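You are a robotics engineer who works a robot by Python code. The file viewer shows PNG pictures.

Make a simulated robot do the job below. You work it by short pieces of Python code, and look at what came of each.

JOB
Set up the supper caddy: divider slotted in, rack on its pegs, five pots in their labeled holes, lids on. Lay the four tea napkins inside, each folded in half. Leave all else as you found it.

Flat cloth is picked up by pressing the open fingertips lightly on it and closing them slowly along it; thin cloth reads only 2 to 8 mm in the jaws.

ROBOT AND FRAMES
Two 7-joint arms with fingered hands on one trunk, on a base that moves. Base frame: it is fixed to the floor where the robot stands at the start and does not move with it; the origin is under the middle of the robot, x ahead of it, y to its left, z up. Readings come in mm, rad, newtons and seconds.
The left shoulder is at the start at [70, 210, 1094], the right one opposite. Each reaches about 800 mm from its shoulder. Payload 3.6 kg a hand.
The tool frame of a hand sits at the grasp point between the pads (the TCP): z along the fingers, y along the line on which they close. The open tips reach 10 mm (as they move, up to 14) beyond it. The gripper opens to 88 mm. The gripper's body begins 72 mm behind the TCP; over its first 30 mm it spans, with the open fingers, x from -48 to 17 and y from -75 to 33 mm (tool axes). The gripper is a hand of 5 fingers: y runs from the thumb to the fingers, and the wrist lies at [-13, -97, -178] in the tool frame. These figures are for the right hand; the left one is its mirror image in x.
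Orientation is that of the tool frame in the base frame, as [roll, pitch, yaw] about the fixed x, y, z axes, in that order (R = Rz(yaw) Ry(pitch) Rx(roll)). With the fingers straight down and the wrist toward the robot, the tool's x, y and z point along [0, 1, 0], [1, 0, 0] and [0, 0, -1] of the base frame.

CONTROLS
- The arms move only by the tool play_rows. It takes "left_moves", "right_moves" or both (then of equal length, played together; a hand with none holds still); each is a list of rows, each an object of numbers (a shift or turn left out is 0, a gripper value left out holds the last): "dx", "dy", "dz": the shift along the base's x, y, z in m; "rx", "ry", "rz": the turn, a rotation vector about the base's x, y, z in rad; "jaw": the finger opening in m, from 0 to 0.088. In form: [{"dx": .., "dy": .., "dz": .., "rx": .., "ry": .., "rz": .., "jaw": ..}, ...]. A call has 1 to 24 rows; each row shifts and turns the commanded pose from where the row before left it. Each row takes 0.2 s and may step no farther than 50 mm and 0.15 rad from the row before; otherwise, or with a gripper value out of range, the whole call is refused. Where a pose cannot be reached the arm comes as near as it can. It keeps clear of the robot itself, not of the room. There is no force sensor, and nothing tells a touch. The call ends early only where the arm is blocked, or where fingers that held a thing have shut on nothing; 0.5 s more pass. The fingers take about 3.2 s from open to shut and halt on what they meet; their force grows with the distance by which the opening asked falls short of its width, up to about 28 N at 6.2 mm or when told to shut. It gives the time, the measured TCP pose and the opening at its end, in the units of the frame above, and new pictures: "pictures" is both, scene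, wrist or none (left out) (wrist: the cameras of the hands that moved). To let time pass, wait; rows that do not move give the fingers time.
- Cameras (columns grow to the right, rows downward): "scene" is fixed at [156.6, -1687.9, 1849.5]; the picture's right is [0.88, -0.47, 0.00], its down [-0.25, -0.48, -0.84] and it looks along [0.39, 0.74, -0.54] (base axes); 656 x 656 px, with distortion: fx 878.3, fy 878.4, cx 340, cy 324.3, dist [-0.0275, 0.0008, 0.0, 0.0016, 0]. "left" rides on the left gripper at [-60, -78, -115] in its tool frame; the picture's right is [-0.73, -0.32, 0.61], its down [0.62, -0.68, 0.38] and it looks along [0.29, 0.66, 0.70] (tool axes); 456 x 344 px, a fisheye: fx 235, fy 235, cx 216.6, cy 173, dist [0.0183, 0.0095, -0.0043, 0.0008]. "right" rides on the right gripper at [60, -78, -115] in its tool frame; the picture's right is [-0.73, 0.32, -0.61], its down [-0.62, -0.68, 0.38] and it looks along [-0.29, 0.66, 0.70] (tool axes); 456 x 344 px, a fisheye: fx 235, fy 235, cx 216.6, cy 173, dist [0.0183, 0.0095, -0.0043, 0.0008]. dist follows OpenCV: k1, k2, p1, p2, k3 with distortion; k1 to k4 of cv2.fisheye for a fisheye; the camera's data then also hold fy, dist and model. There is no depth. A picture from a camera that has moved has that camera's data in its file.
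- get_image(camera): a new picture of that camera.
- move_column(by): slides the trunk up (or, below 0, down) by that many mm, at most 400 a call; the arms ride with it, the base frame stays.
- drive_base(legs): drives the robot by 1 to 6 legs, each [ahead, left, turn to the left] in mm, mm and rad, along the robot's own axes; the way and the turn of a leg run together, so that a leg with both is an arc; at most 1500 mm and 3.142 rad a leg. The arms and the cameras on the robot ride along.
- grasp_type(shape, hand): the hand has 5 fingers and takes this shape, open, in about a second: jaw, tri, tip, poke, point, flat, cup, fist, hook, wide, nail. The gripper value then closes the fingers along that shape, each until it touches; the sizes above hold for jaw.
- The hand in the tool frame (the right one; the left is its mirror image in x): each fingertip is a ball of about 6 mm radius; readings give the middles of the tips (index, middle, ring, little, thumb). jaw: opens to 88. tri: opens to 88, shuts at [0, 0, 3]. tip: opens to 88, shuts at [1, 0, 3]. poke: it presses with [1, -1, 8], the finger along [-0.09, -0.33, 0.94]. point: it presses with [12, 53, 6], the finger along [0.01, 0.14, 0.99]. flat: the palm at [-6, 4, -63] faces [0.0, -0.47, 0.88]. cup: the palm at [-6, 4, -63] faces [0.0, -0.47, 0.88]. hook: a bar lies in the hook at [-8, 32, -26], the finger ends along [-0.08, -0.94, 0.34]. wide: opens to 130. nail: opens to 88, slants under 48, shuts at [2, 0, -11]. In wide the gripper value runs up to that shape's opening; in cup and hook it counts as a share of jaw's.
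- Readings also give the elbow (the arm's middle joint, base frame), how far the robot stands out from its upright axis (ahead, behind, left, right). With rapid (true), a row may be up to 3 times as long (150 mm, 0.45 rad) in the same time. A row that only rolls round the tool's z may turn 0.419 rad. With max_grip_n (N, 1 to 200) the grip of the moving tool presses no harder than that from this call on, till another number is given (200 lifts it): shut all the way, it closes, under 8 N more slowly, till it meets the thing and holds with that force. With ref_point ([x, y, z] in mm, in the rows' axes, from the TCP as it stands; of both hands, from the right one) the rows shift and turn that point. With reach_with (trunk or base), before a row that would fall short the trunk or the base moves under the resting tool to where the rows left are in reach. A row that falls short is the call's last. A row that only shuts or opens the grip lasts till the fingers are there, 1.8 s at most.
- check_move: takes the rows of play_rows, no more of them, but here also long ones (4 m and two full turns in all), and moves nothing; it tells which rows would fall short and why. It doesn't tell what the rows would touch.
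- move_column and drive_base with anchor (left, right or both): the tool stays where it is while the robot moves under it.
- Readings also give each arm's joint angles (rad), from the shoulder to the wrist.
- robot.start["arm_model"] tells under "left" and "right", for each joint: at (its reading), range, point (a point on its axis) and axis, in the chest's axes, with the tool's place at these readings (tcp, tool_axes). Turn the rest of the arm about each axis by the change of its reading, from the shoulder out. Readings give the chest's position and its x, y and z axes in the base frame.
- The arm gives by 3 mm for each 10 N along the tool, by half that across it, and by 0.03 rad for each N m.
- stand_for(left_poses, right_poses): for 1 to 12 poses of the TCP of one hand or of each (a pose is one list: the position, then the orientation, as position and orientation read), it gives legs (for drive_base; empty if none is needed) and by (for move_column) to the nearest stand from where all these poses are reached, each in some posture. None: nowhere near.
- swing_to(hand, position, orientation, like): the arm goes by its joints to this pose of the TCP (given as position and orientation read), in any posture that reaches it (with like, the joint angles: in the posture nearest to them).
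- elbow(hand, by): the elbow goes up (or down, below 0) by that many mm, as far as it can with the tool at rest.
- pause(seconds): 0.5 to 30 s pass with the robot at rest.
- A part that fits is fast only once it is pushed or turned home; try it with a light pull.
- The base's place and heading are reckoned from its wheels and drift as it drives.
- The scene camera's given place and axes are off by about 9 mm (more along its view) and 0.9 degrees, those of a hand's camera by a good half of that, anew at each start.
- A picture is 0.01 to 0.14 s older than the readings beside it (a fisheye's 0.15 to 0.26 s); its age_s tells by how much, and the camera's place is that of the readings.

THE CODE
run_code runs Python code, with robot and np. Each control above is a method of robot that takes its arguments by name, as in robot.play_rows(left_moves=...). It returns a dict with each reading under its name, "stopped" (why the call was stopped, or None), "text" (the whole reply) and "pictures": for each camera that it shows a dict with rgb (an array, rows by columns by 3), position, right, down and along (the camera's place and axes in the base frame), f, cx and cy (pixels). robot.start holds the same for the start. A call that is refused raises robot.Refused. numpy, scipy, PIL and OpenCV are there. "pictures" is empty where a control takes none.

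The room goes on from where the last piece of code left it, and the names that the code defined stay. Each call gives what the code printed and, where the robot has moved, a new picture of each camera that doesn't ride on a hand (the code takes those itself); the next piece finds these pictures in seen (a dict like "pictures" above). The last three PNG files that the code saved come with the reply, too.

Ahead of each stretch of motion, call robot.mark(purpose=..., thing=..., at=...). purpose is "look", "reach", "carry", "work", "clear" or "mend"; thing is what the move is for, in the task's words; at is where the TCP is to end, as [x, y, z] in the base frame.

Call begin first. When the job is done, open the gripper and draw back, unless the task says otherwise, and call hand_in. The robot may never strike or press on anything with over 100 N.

Request:
begin()

```text
The code runs in /workdir/runs/start0.
t: 0.0
left_position: [477.0, 128.9, 987.6]
left_orientation: [-3.14, -0.002, 1.573]
left_grip_width: 87.7
left_shape: jaw
left_fingertips: [[-4.5, 48.9, 1.7], [9.3, 50.3, 2.7], [23.3, 49.8, 0.1], [35.9, 48.4, -15.7], [0.1, -49.6, 0.8]]
left_joint angles: [2.229, 0.771, -2.054, 2.199, 1.285, -1.189, 1.484]
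left_elbow: [267.0, 405.0, 1229.0]
right_position: [456.6, -338.5, 1006.9]
right_orientation: [-3.14, 0.0, 1.571]
right_grip_width: 87.7
right_shape: jaw
right_fingertips: [[4.7, 49.0, 2.4], [-8.5, 50.6, 2.0], [-22.4, 49.9, -0.2], [-36.3, 47.5, -15.7], [-0.4, -49.8, 0.9]]
right_joint angles: [2.471, 1.454, -2.196, 2.162, -1.761, 1.248, -2.412]
right_elbow: [120.0, -512.0, 1129.0]
trunk travel left (down, up): [-629.0, 311.0]
robot x, y, heading: [0.0, 2.4, 0.001]
stands out: [540.0, 270.0, 480.0, 580.0]
chest position: [2.4, -0.8, 1093.5]
chest axes: [[1.0, 0.0, -0.0022], [0.0, 1.0, 0.0007], [0.0022, -0.0007, 1.0]]
at 0 s; pictures: scene
```

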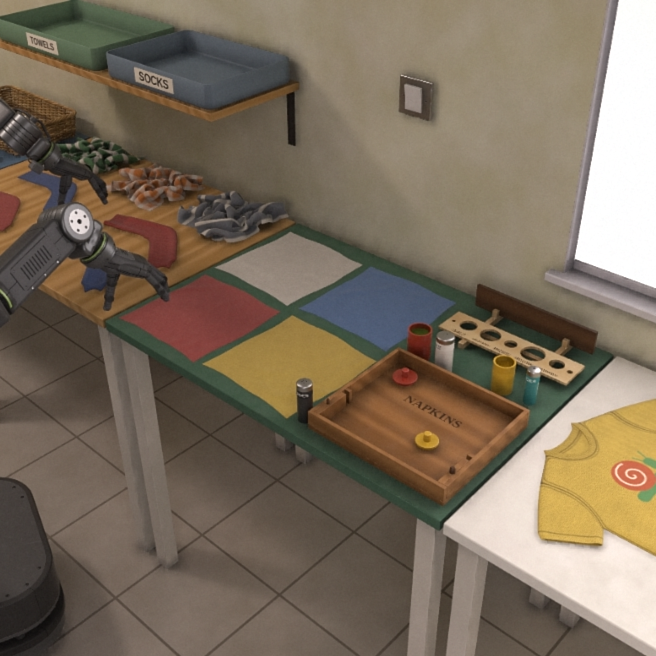

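```python
import json
from PIL import Image
s=robot.start
print(s.keys())
print({k:v for k,v in s.items() if k not in('pictures','text')})
for c in ['scene','left','right']:
    r=robot.get_image(camera=c)
    p=r['pictures'][c]
    print(c,{k:v for k,v in p.items() if k!='rgb'})
    im=Image.fromarray(p['rgb'])
    if c=='scene':
        im.crop((290,260,640,520)).resize((1400,1040),Image.LANCZOS).save('scene.png')
    else: im.resize((912,688),Image.LANCZOS).save(c+'.png')
```

```text
dict_keys(['stopped', 'text', 't', 'left_position', 'left_orientation', 'left_grip_width', 'left_shape', 'left_fingertips', 'left_joint angles', 'left_elbow', 'right_position', 'right_orientation', 'right_grip_width', 'right_shape', 'right_fingertips', 'right_joint angles', 'right_elbow', 'trunk travel left (down, up)', 'robot x, y, heading', 'stands out', 'chest position', 'chest axes', 'pictures', 'arm_model'])
{'stopped': None, 't': 0.0, 'left_position': [477.0, 128.9, 987.6], 'left_orientation': [-3.14, -0.002, 1.573], 'left_grip_width': 87.7, 'left_shape': 'jaw', 'left_fingertips': [[-4.5, 48.9, 1.7], [9.3, 50.3, 2.7], [23.3, 49.8, 0.1], [35.9, 48.4, -15.7], [0.1, -49.6, 0.8]], 'left_joint angles': [2.229, 0.771, -2.054, 2.199, 1.285, -1.189, 1.484], 'left_elbow': [267.0, 405.0, 1229.0], 'right_position': [456.6, -338.5, 1006.9], 'right_orientation': [-3.14, 0.0, 1.571], 'right_grip_width': 87.7, 'right_shape': 'jaw', 'right_fingertips': [[4.7, 49.0, 2.4], [-8.5, 50.6, 2.0], [-22.4, 49.9, -0.2], [-36.3, 47.5, -15.7], [-0.4, -49.8, 0.9]], 'right_joint angles': [2.471, 1.454, -2.196, 2.162, -1.761, 1.248, -2.412], 'right_elbow': [120.0, -512.0, 1129.0], 'trunk travel left (down, up)': [-629.0, 311.0], 'robot x, y, heading': [0.0, 2.4, 0.001], 'stands out': [540.0, 270.0, 480.0, 580.0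], 'chest position': [2.4, -0.8, 1093.5], 'chest axes': [[1.0, 0.0, -0.0022], [0.0, 1.0, 0.0007], [0.0022, -0.0007, 1.0]], 'arm_model': {'left': {'at': [2.22931, 0.77074, -2.05338, 2.19946, 1.28474, -1.18787, 1.48301], 'range': [[-1.15192, 2.96706], [-0.40143, 2.56563], [-2.56563, 2.56563], [0.03491, 2.51327], [-2.86234, 2.86234], [-1.41372, 1.41372], [-3.00197, 3.00197]], 'point': [[67.6, 143.1, 0.2], [67.6, 211.1, 0.1], [119.7, 275.2, 40.6], [263.9, 406.4, 135.4], [317.6, 325.8, 122.8], [375.2, 142.9, 73.6], [408.5, 142.9, 29.8]], 'axis': [[0.0, -1.0, 0.0007], [-0.6136, 0.0006, 0.7896], [-0.5665, -0.6969, -0.4398], [0.2883, 0.3323, -0.898], [-0.2912, 0.9238, 0.2484], [-0.7938, -0.0885, -0.6017], [-0.6041, -0.0003, 0.7969]], 'slides': [False, False, False, False, False, False, False], 'tcp': [472.6, 130.3, -103.9], 'tool_axes': [[-0.0009, 1.0, -0.0003], [1.0, 0.0009, 0.0028], [0.0028, -0.0002, -1.0]]}, 'right': {'at': [2.47104, 1.45386, -2.19493, 2.16299, -1.76034, 1.24739, -2.41135], 'range': [[-1.15192, 2.96706], [-0.40143, 2.56563], [-2.56563, 2.56563], [0.03491, 2.51327], [-2.86234, 2.86234], [-1.41372, 1.41372], [-3.00197, 3.00197]], 'point': [[67.6, -141.6, 0.4], [67.6, -209.5, 0.4], [74.3, -300.9, 8.9], [117.7, -511.4, 36.6], [205.3, -474.9, 59.4], [354.7, -349.5, 93.6], [388.0, -349.5, 49.8]], 'axis': [[0.0, -1.0, 0.0007], [0.7848, -0.0004, -0.6197], [0.0723, -0.9931, 0.0923], [-0.2773, 0.0689, 0.9583], [0.7546, 0.633, 0.1729], [-0.5318, 0.7443, -0.404], [0.6043, -0.0008, -0.7968]], 'slides': [False, False, False, False, False, False, False], 'tcp': [452.2, -337.1, -84.0], 'tool_axes': [[-0.0004, 1.0, -0.0012], [1.0, 0.0004, 0.0031], [0.0031, -0.0012, -1.0]]}}}
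scene {'position': array([  156.6, -1687.9,  1849.5]), 'right': array([ 0.884 , -0.4675,  0.    ]), 'down': array([-0.254 , -0.4804, -0.8395]), 'along': array([ 0.3924,  0.7421, -0.5434]), 'f': 878.3, 'cx': 340.0, 'cy': 324.3, 'fy': 878.4, 'dist': array([-0.0275,  0.0008,  0.    ,  0.0016,  0.    ]), 'model': 'radial', 'age_s': 0.029}
left {'position': array([ 400.4,   69.4, 1102.7]), 'right': array([-0.3229, -0.7264, -0.6068]), 'down': array([-0.6819,  0.6231, -0.3831]), 'along': array([ 0.6563,  0.2901, -0.6965]), 'f': 235.0, 'cx': 216.6, 'cy': 173.0, 'fy': 235.0, 'dist': array([ 0.0183,  0.0095, -0.0043,  0.0008]), 'model': 'fisheye', 'age_s': 0.195}
right {'position': array([ 378.4, -279.9, 1122.2]), 'right': array([ 0.3231, -0.7253,  0.6079]), 'down': array([-0.6814, -0.6241, -0.3823]), 'along': array([ 0.6567, -0.2908, -0.6958]), 'f': 235.0, 'cx': 216.6, 'cy': 173.0, 'fy': 235.0, 'dist': array([ 0.0183,  0.0095, -0.0043,  0.0008]), 'model': 'fisheye', 'age_s': 0.191}
at 0 s; pictures: scene.png, left.png, right.png
```

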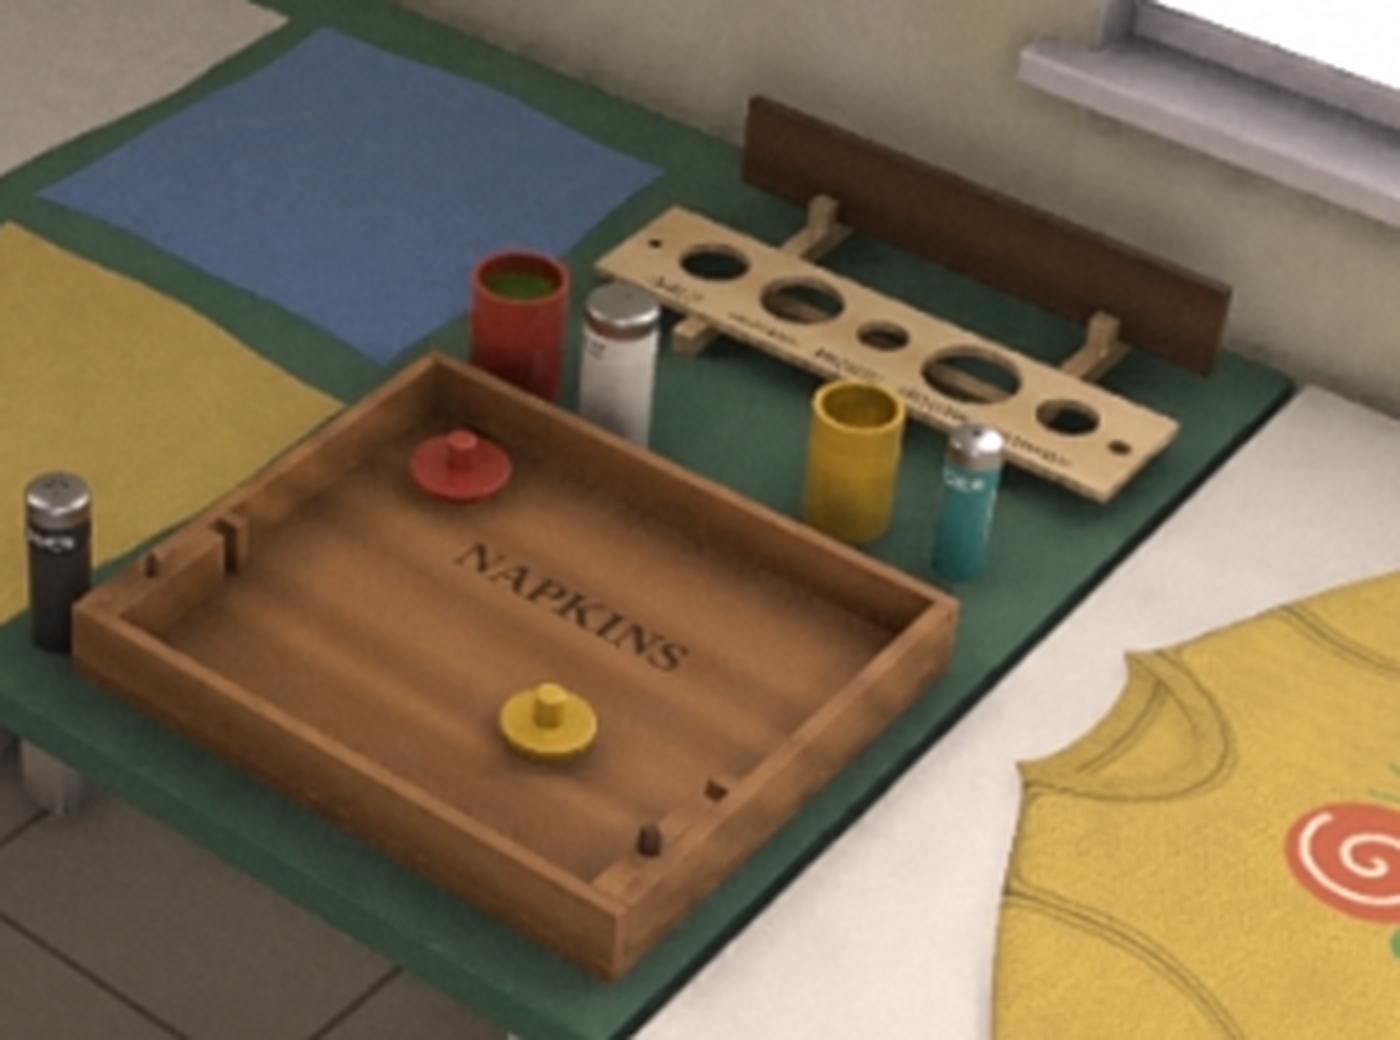

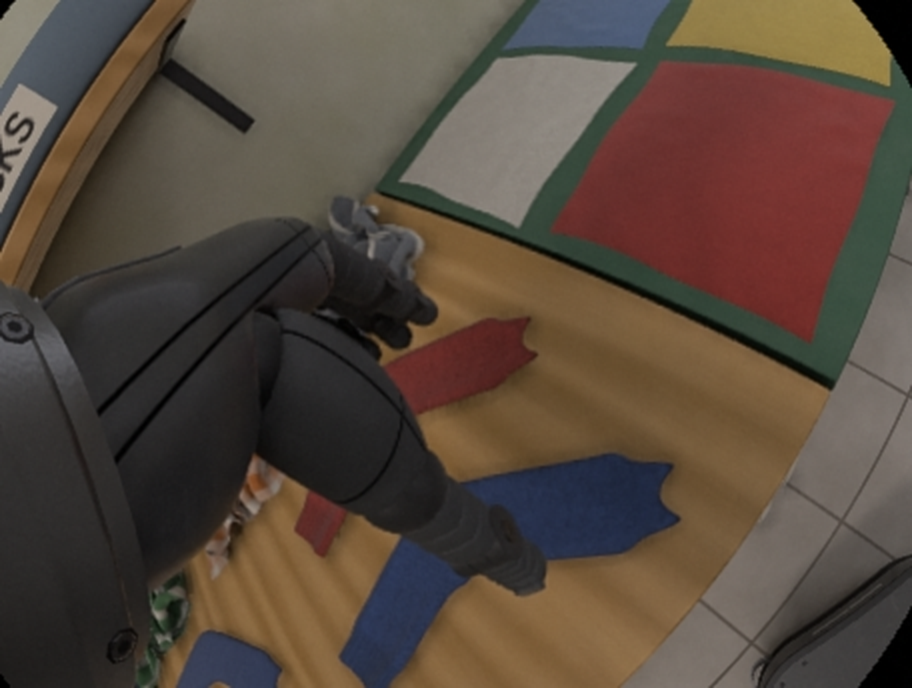

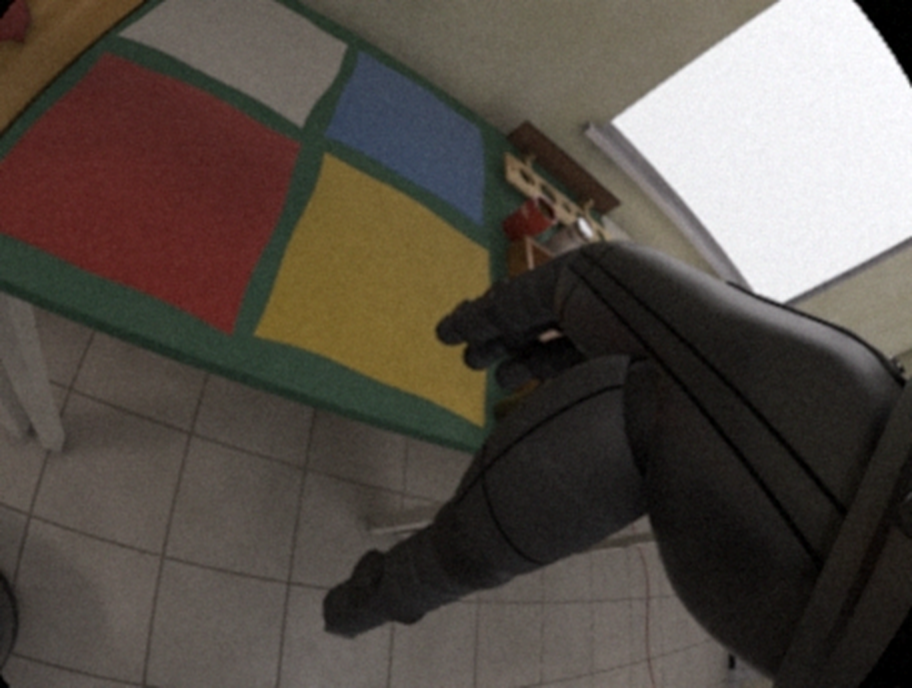

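```python
import cv2, pickle
from scipy.spatial.transform import Rotation as Rot
from scipy.optimize import least_squares
np.set_printoptions(precision=1,suppress=True,linewidth=170)
def camR(p): return np.array([p['right'],p['down'],p['along']],float)
def Kof(p): return np.array([[p['f'],0,p['cx']],[0,p.get('fy',p['f']),p['cy']],[0,0,1.]])
def ray(p,uv):
    uv=np.array(uv,float).reshape(-1,1,2)
    if p['model']=='fisheye':
        x=(uv[:,0,0]-p['cx'])/p['f']; y=(uv[:,0,1]-p['cy'])/p['fy']
        td=np.hypot(x,y); th=td.copy(); k=p['dist']
        for i in range(20):
            th=td/(1+k[0]*th**2+k[1]*th**4+k[2]*th**6+k[3]*th**8)
        s=np.sin(th)/np.maximum(td,1e-9)
        d=np.c_[x*s,y*s,np.cos(th)]
    else:
        n=cv2.undistortPoints(uv,Kof(p),np.array(p['dist'],float))[:,0]
        d=np.c_[n,np.ones(len(n))]
    d=d@camR(p); d/=np.linalg.norm(d,axis=1)[:,None]
    return d
def proj(p,X):
    X=np.array(X,float).reshape(-1,3); c=(X-p['position'])@camR(p).T
    if p['model']=='fisheye':
        r=np.hypot(c[:,0],c[:,1]); th=np.arctan2(r,c[:,2]); k=p['dist']
        td=th*(1+k[0]*th**2+k[1]*th**4+k[2]*th**6+k[3]*th**8)
        return np.c_[p['cx']+p['f']*td*c[:,0]/np.maximum(r,1e-9),p['cy']+p['fy']*td*c[:,1]/np.maximum(r,1e-9)]
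    uv,_=cv2.projectPoints(c,np.zeros(3),np.zeros(3),Kof(p),np.array(p['dist'],float))
    return uv[:,0]
def onz(p,uv,z):
    d=ray(p,uv); t=(z-p['position'][2])/d[:,2]
    o=p['position']+d*t[:,None]
    return o[0] if np.ndim(uv)==1 else o
def tri(obs):
    A=np.zeros((3,3));b=np.zeros(3);L=[]
    for p,uv in obs:
        d=ray(p,uv)[0];M=np.eye(3)-np.outer(d,d);A+=M;b+=M@p['position'];L.append((M,p['position']))
    X=np.linalg.solve(A,b)
    return X,[round(float(np.linalg.norm(M@(X-o))),1) for M,o in L]
from PIL import ImageDraw
def crop(p,box,sc,name,pts=None,grid=20,gain=1.0):
    a=np.clip(p['rgb'].astype(float)*gain,0,255).astype(np.uint8)
    im=Image.fromarray(a).crop(box); im=im.resize((int(im.width*sc),int(im.height*sc)),Image.BICUBIC)
    d=ImageDraw.Draw(im)
    if grid:
        for u in range((box[0]//grid+1)*grid,box[2],grid):
            x=(u+.5-box[0])*sc; d.line([(x,0),(x,8)],fill=(255,255,0)); d.text((x+2,8),str(u),fill=(255,255,0))
        for v in range((box[1]//grid+1)*grid,box[3],grid):
            y=(v+.5-box[1])*sc; d.line([(0,y),(8,y)],fill=(255,255,0)); d.text((10,y-5),str(v),fill=(255,255,0))
    if pts is not None:
        for q in pts:
            x=(q[0]+.5-box[0])*sc;y=(q[1]+.5-box[1])*sc
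            d.ellipse([x-1.5,y-1.5,x+1.5,y+1.5],fill=(0,255,255))
    im.save(name)
def unc(box,sc,xy): 
    xy=np.array(xy,float); return xy/sc+np.array(box[:2])-.5
def snap(c): return robot.get_image(camera=c)['pictures'][c]
S0=snap('scene');L0=snap('left');R0=snap('right')
h=lambda x,y:(x/2-.5,y/2-.5)
P={'red_nl':[(S0,(121,319)),(L0,h(812,343))],
'red_nr':[(S0,(195,360)),(L0,h(894,100)),(R0,h(233,334))],
'red_fr':[(S0,(279,312)),(L0,h(660,61)),(R0,h(301,146))],
'red_fl':[(S0,(205,276)),(L0,h(553,232)),(R0,h(106,53))],
'yel_nl':[(S0,(205,364)),(L0,h(890,86)),(R0,h(255,335))],
'yel_fl':[(S0,(292,316)),(L0,h(667,44)),(R0,h(326,152))],
'wh_fl':[(S0,(290,232)),(L0,h(399,181))],
'wh_nr':[(S0,(287,304)),(L0,h(637,64)),(R0,h(302,127))],
'wh_fr':[(S0,(362,264)),(L0,h(497,58)),(R0,h(348,45))],
'bl_nl':[(S0,(299,308)),(L0,h(643,47)),(R0,h(326,135))],
'bl_fr':[(S0,(456,303)),(R0,h(480,126))],
'bl_nr':[(S0,(386,351)),(R0,h(482,224))]}
for k,o in P.items(): print(k,*tri(o))
Image.fromarray(S0['rgb']).resize((1312,1312),Image.LANCZOS).save('scene.png')
```

```text
red_nl [482.  -31.7 813.4] [7.0, 7.0]
red_nr [ 566.2 -256.3  804.5] [16.5, 5.6, 11.9]
red_fr [ 795.3 -172.3  801. ] [19.1, 7.3, 11.9]
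red_fl [703.3  48.3 806.2] [19.4, 8.8, 10.7]
yel_nl [ 580.4 -272.2  800.6] [16.8, 5.4, 11.4]
yel_fl [ 813.5 -198.6  801. ] [18.9, 9.5, 10.0]
wh_fl [976.2 146.3 810.6] [19.7, 19.7]
wh_nr [ 820.9 -155.4  802.1] [22.4, 11.0, 11.6]
wh_fr [1058.5  -78.1  801.2] [24.4, 14.4, 11.9]
bl_nl [ 838.3 -181.5  802. ] [21.4, 11.0, 10.9]
bl_fr [1178.3 -314.   796.9] [12.6, 12.6]
bl_nr [ 940.  -402.4  795.9] [12.9, 12.9]
at 0 s; pictures: scene.png
```

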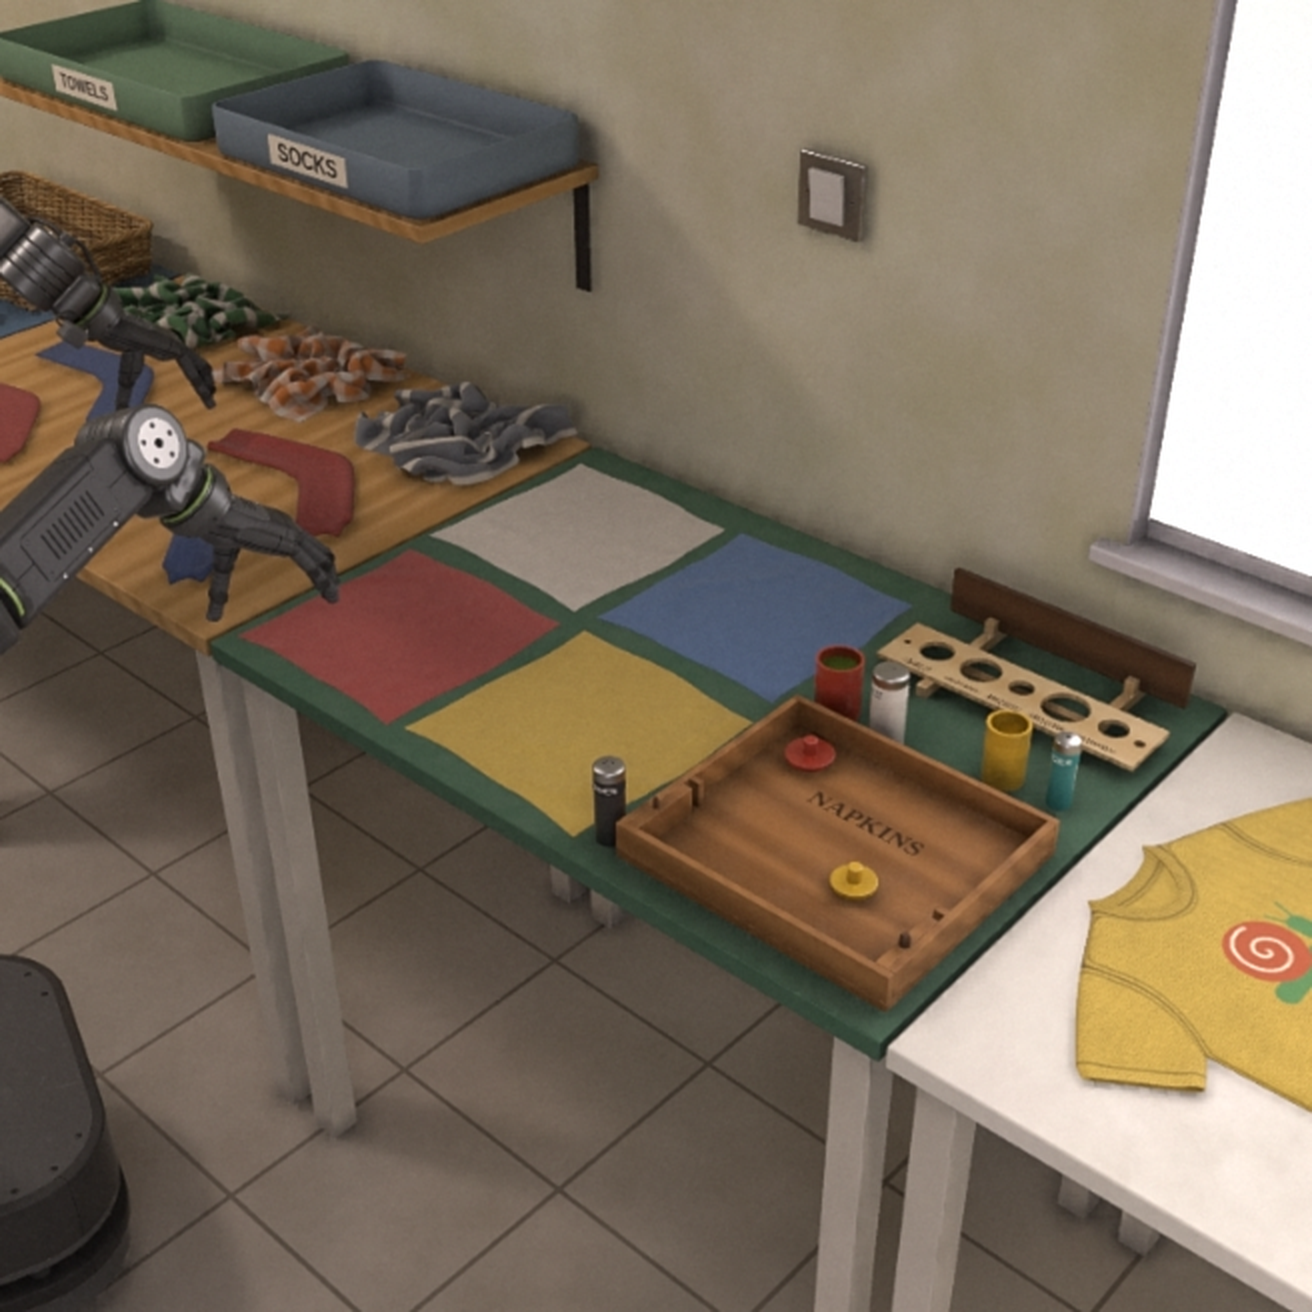

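```python
zt=800
for k,uv in {'t_nl':(214,642),'t_nr':(879,1046),'t_fr':(1226,711),'t_fl':(590,447)}.items(): print(k,onz(S0,h(*uv),zt))
b=(290,260,640,520)
for k,uv,z in [('c_nr_bot',(615,980),zt),('c_nl_bot',(75,668),zt),('c_fr_bot',(955,665),zt),('c_nr',(620,907),zt+45),('c_nl',(75,602),zt+45),('c_fr',(957,600),zt+45),('c_fl',(435,352),zt+45),
  ('pepper',(58,635),zt),('yel',(848,522),zt),('teal',(957,568),zt),('lidr',(461,470),zt+12),('lidy',(548,725),zt+12),('rack1',(597,265),zt+25),('rack2',(675,207),zt+25),('rack3',(1180,422),zt+25),('rack4',(1105,495),zt+25),('div1',(752,100),zt+65),('div2',(1228,290),zt+65),('div1b',(742,182),zt+10),('div2b',(1215,373),zt+10)]:
    print(k,onz(S0,unc(b,4,uv),z))
ims=[snap('scene')['rgb'].astype(float) for i in range(8)]
print(np.abs(ims[0]-ims[1]).mean())
S0a=dict(S0);S0a['rgb']=np.mean(ims,0)
crop(S0a,(430,275,610,415),7,'a.png',gain=1.3)
crop(S0a,(285,365,385,445),12,'b.png',gain=1.5)
crop(S0a,(400,420,520,515),10,'c.png',gain=1.5)
```

```text
t_nl [463.3   1.5 800. ]
t_nr [ 778.9 -856.4  800. ]
t_fr [1362.4 -625.1  800. ]
t_fl [1040.   243.6  800. ]
c_nr_bot [ 807.9 -825.1  800. ]
c_nl_bot [ 698.2 -537.   800. ]
c_fr_bot [1062.1 -727.1  800. ]
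c_nr [ 805. -828.  845.]
c_nl [ 695.7 -544.   845. ]
c_fr [1053.2 -731.5  845. ]
c_fl [ 945.7 -447.5  845. ]
pepper [ 701.8 -511.4  800. ]
yel [1084.5 -614.2  800. ]
teal [1109.  -668.8  800. ]
lidr [ 929.5 -501.8  812. ]
lidy [ 863.  -685.9  812. ]
rack1 [1080.6 -392.7  825. ]
rack2 [1150.7 -363.6  825. ]
rack3 [1259.5 -650.7  825. ]
rack4 [1186.1 -680.9  825. ]
div1 [1213.1 -342.3  865. ]
div2 [1315.9 -613.2  865. ]
div1b [1213.7 -339.8  810. ]
div2b [1321.2 -610.2  810. ]
1.3148555237457862
at 0 s; pictures: a.png, b.png, c.png
```

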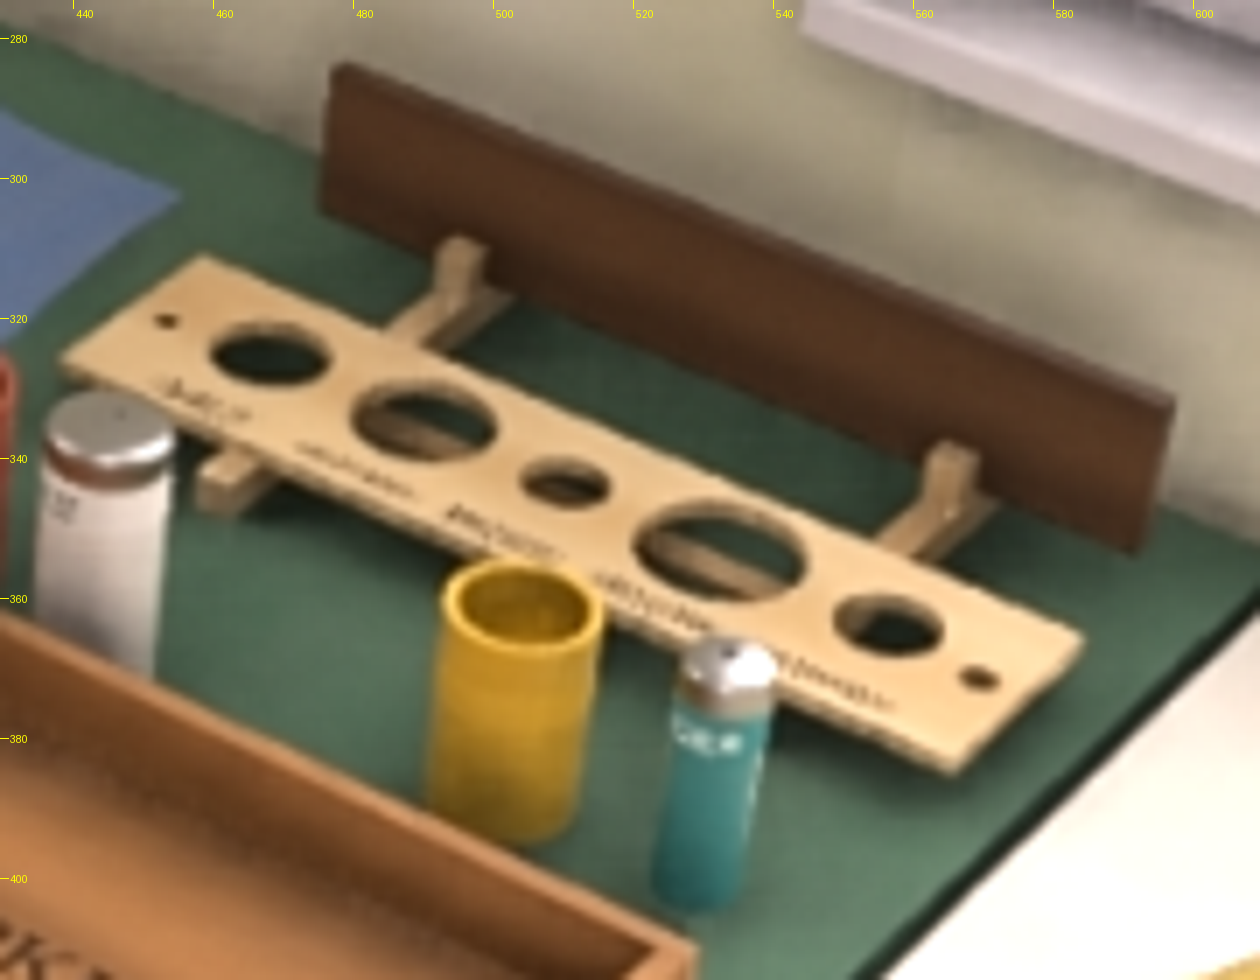

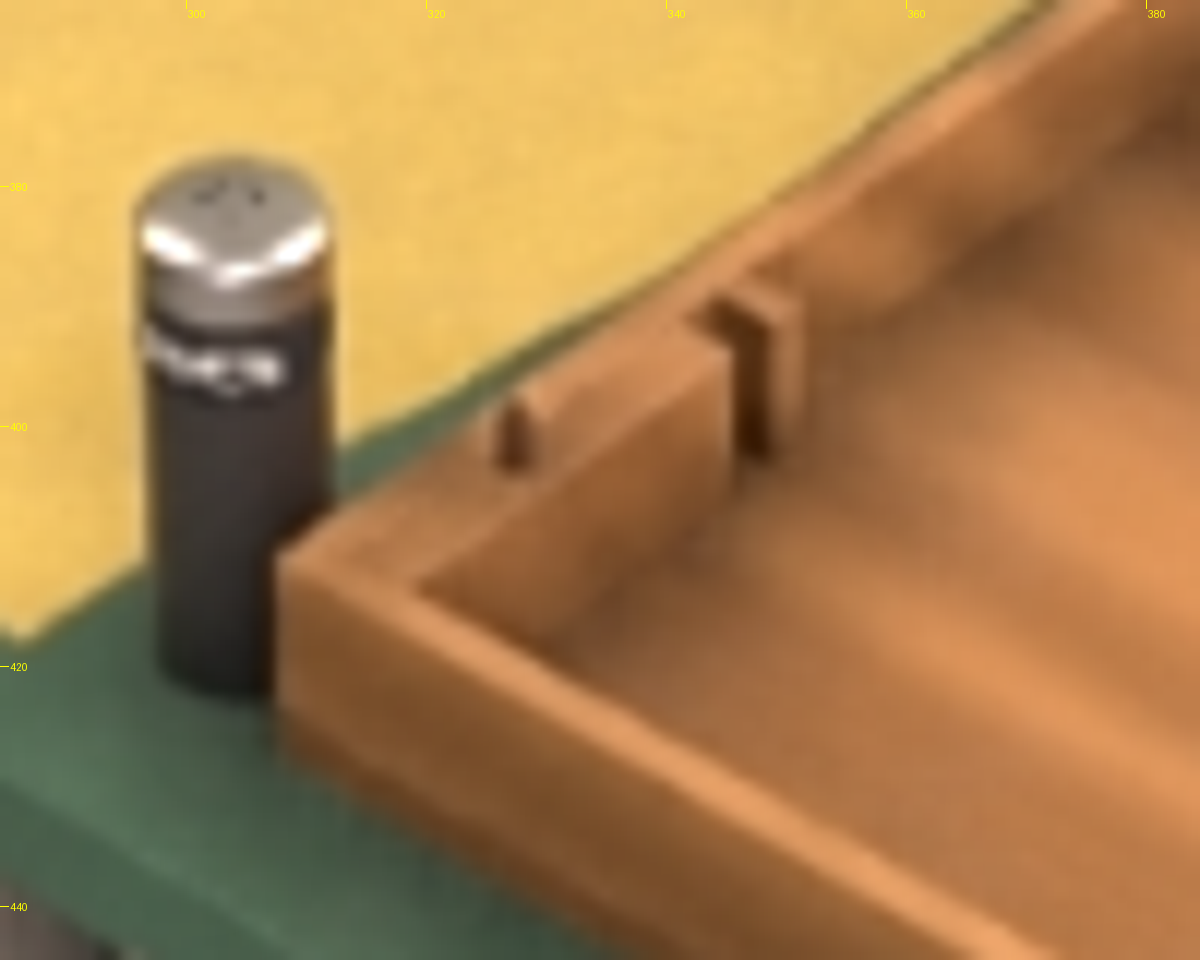

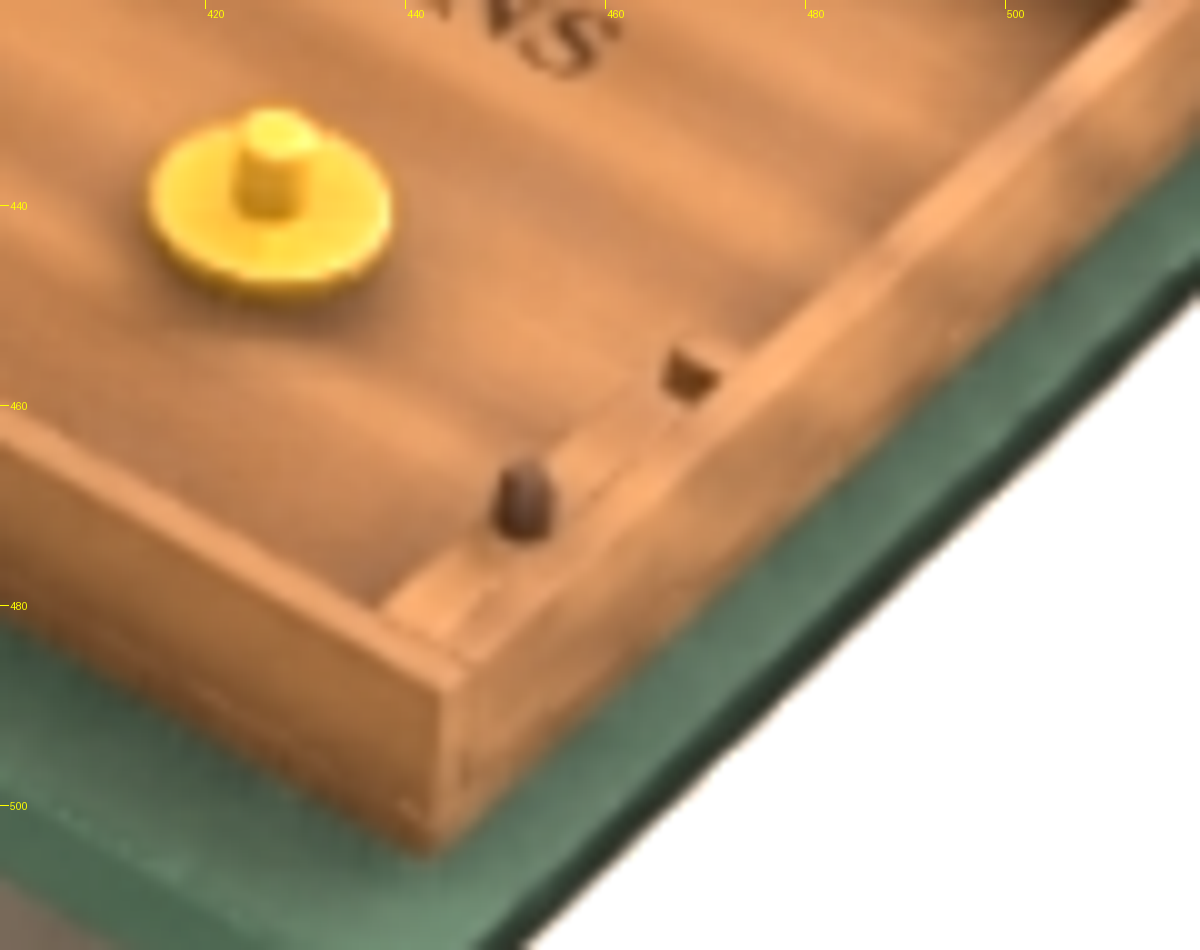

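```python
TH=np.radians(20.5)
O=np.array([463.,1.5,0])
def Rz(a): return Rot.from_rotvec([0,0,a]).as_matrix()
def T2B(p): return O+np.array(p,float)@Rz(TH).T
def B2T(p): return (np.array(p,float)-O)@Rz(TH)
AM=robot.start['arm_model']
def fk(hand,q,full=False):
    m=AM[hand];R=np.eye(3);t=np.zeros(3);pts=[]
    for i in range(7):
        p=np.array(m['point'][i]);a=np.array(m['axis'][i]);a=a/np.linalg.norm(a)
        pts.append(R@p+t)
        Ri=Rot.from_rotvec(a*(q[i]-m['at'][i])).as_matrix()
        t=R@(p-Ri@p)+t;R=R@Ri
    P=R@np.array(m['tcp'])+t;Q=R@np.array(m['tool_axes']).T
    return (P,Q,np.array(pts)) if full else (P,Q)
RD=np.array([[0,1,0],[1,0,0],[0,0,-1.]]).T
def ik(hand,P,Q,q0=None,margin=.05):
    m=AM[hand];rg=np.array(m['range']);q0=np.array(m['at'] if q0 is None else q0)
    q0=np.clip(q0,rg[:,0]+margin+1e-3,rg[:,1]-margin-1e-3)
    def f(q):
        p,R=fk(hand,q);return np.r_[p-P,200*Rot.from_matrix(R@Q.T).as_rotvec(),.5*(q-q0)]
    r=least_squares(f,q0,bounds=(rg[:,0]+margin,rg[:,1]-margin))
    return r.x,np.linalg.norm(r.fun[:6])
for z in [-100,-150,-200,-250,-300]:
    print(z,[(x,round(ik('right',np.array([x,-150,z]),RD)[1],1)) for x in [200,250,300,350,400,650,700,750,780,800,820]])
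b=(290,260,640,520)
print('slotL',B2T(onz(S0,(346,391.5),843)),'slotR',B2T(onz(S0,(468.5,457),843)),'pegL',B2T(onz(S0,(327.3,402.5),843)),'pegR',B2T(onz(S0,(451.5,471.5),843)),'lidy',B2T(onz(S0,(426,439),815)))
for k,uv,z in [('c_nr',(620,907),zt+45),('c_nl',(75,602),zt+45),('c_fr',(957,600),zt+45),('c_fl',(435,352),zt+45),
  ('pepper',(58,635),zt),('yel',(848,522),zt),('teal',(957,568),zt),('lidr',(461,470),zt+12),('rack1',(597,265),zt+25),('rack2',(675,207),zt+25),('rack3',(1180,422),zt+25),('rack4',(1105,495),zt+25),('div1',(752,100),zt+65),('div2',(1228,290),zt+65)]:
    print(k,B2T(onz(S0,unc(b,4,uv),z)))
for z in [250,300,350]: print('base',z,[onz(S0,h(*uv),z) for uv in [(50,965),(102,1120),(60,1195),(0,955)]])
for uv in [(895,1311),(850,1311),(335,1128),(290,1098)]: print('leg',B2T(onz(S0,h(*uv),0)))
for z in [900,930,960]: print('sill',B2T(onz(S0,h(1092,548),z)),B2T(onz(S0,h(1311,632),z)))
print(B2T([0,0,0]))
def pose(pt,yaw=0): 
    return list(T2B(pt))+list(Rot.from_matrix(Rz(TH+yaw)@RD).as_euler('xyz'))
r=robot.stand_for(right_poses=[pose([590,-720,850]),pose([590,-720,930]),pose([80,-850,880]),pose([80,-640,880])])
print(r['text'])
```

```text
-100 [(200, np.float64(118.5)), (250, np.float64(93.2)), (300, np.float64(64.3)), (350, np.float64(33.6)), (400, np.float64(1.4)), (650, np.float64(0.0)), (700, np.float64(0.0)), (750, np.float64(0.0)), (780, np.float64(15.6)), (800, np.float64(30.3)), (820, np.float64(45.2))]
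-150 [(200, np.float64(134.7)), (250, np.float64(107.7)), (300, np.float64(76.5)), (350, np.float64(43.5)), (400, np.float64(9.1)), (650, np.float64(0.0)), (700, np.float64(0.0)), (750, np.float64(0.0)), (780, np.float64(12.7)), (800, np.float64(27.7)), (820, np.float64(43.0))]
-200 [(200, np.float64(137.5)), (250, np.float64(112.3)), (300, np.float64(80.4)), (350, np.float64(46.0)), (400, np.float64(10.0)), (650, np.float64(0.0)), (700, np.float64(0.0)), (750, np.float64(0.0)), (780, np.float64(12.8)), (800, np.float64(28.1)), (820, np.float64(43.7))]
-250 [(200, np.float64(126.4)), (250, np.float64(106.3)), (300, np.float64(75.0)), (350, np.float64(40.0)), (400, np.float64(2.8)), (650, np.float64(0.0)), (700, np.float64(0.0)), (750, np.float64(0.0)), (780, np.float64(16.1)), (800, np.float64(31.8)), (820, np.float64(47.7))]
-300 [(200, np.float64(105.9)), (250, np.float64(88.0)), (300, np.float64(58.7)), (350, np.float64(23.9)), (400, np.float64(0.0)), (650, np.float64(0.0)), (700, np.float64(0.0)), (750, np.float64(0.1)), (780, np.float64(22.8)), (800, np.float64(38.8)), (820, np.float64(54.9))]
slotL [ 116.7 -605.6  843. ] slotR [ 117.3 -883.9  843. ] pegL [  68.4 -601.8  843. ] pegR [  68.3 -883.4  843. ] lidy [ 134.3 -782.3  815. ]
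c_nr [  29.8 -896.7  845. ]
c_nl [  26.9 -592.4  845. ]
c_fr [ 296.2 -893.3  845. ]
c_fl [ 294.9 -589.6  845. ]
pepper [  44.1 -564.   800. ]
yel [ 366.5 -794.4  800. ]
teal [ 370.3 -854.1  800. ]
lidr [ 260.7 -634.8  812. ]
rack1 [ 440.5 -585.5  825. ]
rack2 [ 516.3 -582.8  825. ]
rack3 [ 517.6 -889.8  825. ]
rack4 [ 438.3 -892.4  825. ]
div1 [ 582.2 -584.8  865. ]
div2 [ 583.6 -874.5  865. ]
base 250 [array([218.7, 209.4, 250. ]), array([220.1, -91.9, 250. ]), array([ 152.3, -182.5,  250. ]), array([163.2, 259.9, 250. ])]
base 300 [array([216.7, 150.1, 300. ]), array([ 218.1, -141.8,  300. ]), array([ 152.4, -229.6,  300. ]), array([163. , 199.1, 300. ])]
base 350 [array([214.8,  90.8, 350. ]), array([ 216.1, -191.7,  350. ]), array([ 152.6, -276.6,  350. ]), array([162.8, 138.2, 350. ])]
leg [ 314. -766.    0.]
leg [ 277.3 -724.7   -0. ]
leg [ 42.6 -22.7   0. ]
leg [35.3 66.8  0. ]
sill [ 668.9 -700.6  900. ] [ 665.9 -955.5  900. ]
sill [ 620.  -725.1  930. ] [ 617.1 -972.   930. ]
sill [ 571.1 -749.6  960. ] [ 568.3 -988.4  960. ]
[-434.2  160.7    0. ]
legs: [[600.0, -375.0, 0.0], [0.0, 0.0, 0.524]]
by: 200.0
at 0 s; pictures: scene
```

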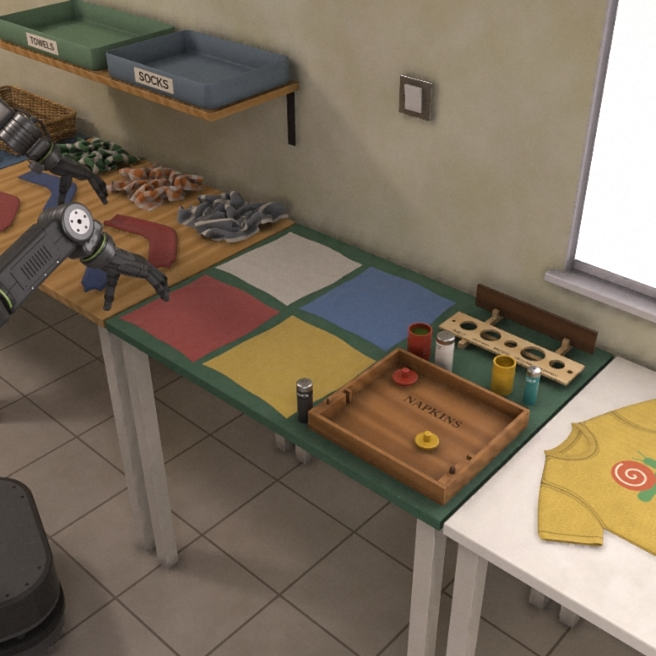

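```python
def snapa(c,n=6):
    ps=[snap(c) for i in range(n)]
    p=dict(ps[-1]);p['rgb']=np.mean([q['rgb'].astype(np.float32) for q in ps],0);p['cam']=c
    return p
L0=snapa('left');R0=snapa('right');S0=snapa('scene',10)
st0=robot.start
goal=T2B([-290,-590,0])
d=Rz(-TH/2)@(goal-np.array([0,2.4,0]))/np.sinc(TH/2/np.pi)
print(goal,d)
robot.mark(purpose='reach',thing='yellow lid in the caddy',at=list(T2B([134,-782,1000])))
r=robot.drive_base(legs=[[float(d[0]),float(d[1]),float(TH)]])
print(r['text']);st=r
L1=snapa('left');R1=snapa('right');S1=snapa('scene')
crop(L1,(0,0,456,344),3,'a.png',gain=1.3);crop(R1,(0,0,456,344),3,'b.png',gain=1.5)
```

```text
[ 398.  -652.7    0. ] [ 276.5 -719.3    0. ]
t: 4.0
left_position: [790.1, -345.7, 987.3]
left_orientation: [-3.138, -0.004, 1.953]
left_grip_width: 87.7
left_shape: jaw
left_fingertips: [[-4.5, 48.9, 1.7], [9.3, 50.3, 2.7], [23.3, 49.8, 0.1], [35.9, 48.4, -15.7], [0.1, -49.6, 0.8]]
left_joint angles: [2.231, 0.775, -2.054, 2.201, 1.285, -1.189, 1.48]
left_elbow: [490.0, -166.0, 1228.0]
right_position: [945.4, -787.3, 1006.5]
right_orientation: [-3.138, -0.002, 1.953]
right_grip_width: 87.7
right_shape: jaw
right_fingertips: [[4.7, 49.0, 2.4], [-8.5, 50.6, 2.0], [-22.4, 49.9, -0.2], [-36.3, 47.5, -15.7], [-0.4, -49.8, 0.9]]
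right_joint angles: [2.471, 1.452, -2.194, 2.164, -1.759, 1.25, -2.409]
right_elbow: [697.0, -1073.0, 1130.0]
trunk travel left (down, up): [-629.0, 311.0]
robot x, y, heading: [397.0, -640.6, 0.384]
stands out: [540.0, 270.0, 480.0, 580.0]
chest position: [398.9, -643.6, 1093.5]
chest axes: [[0.9282, 0.3721, -0.003], [-0.3721, 0.9282, 0.0027], [0.0038, -0.0014, 1.0]]
at 4 s; pictures: scene, a.png, b.png
```

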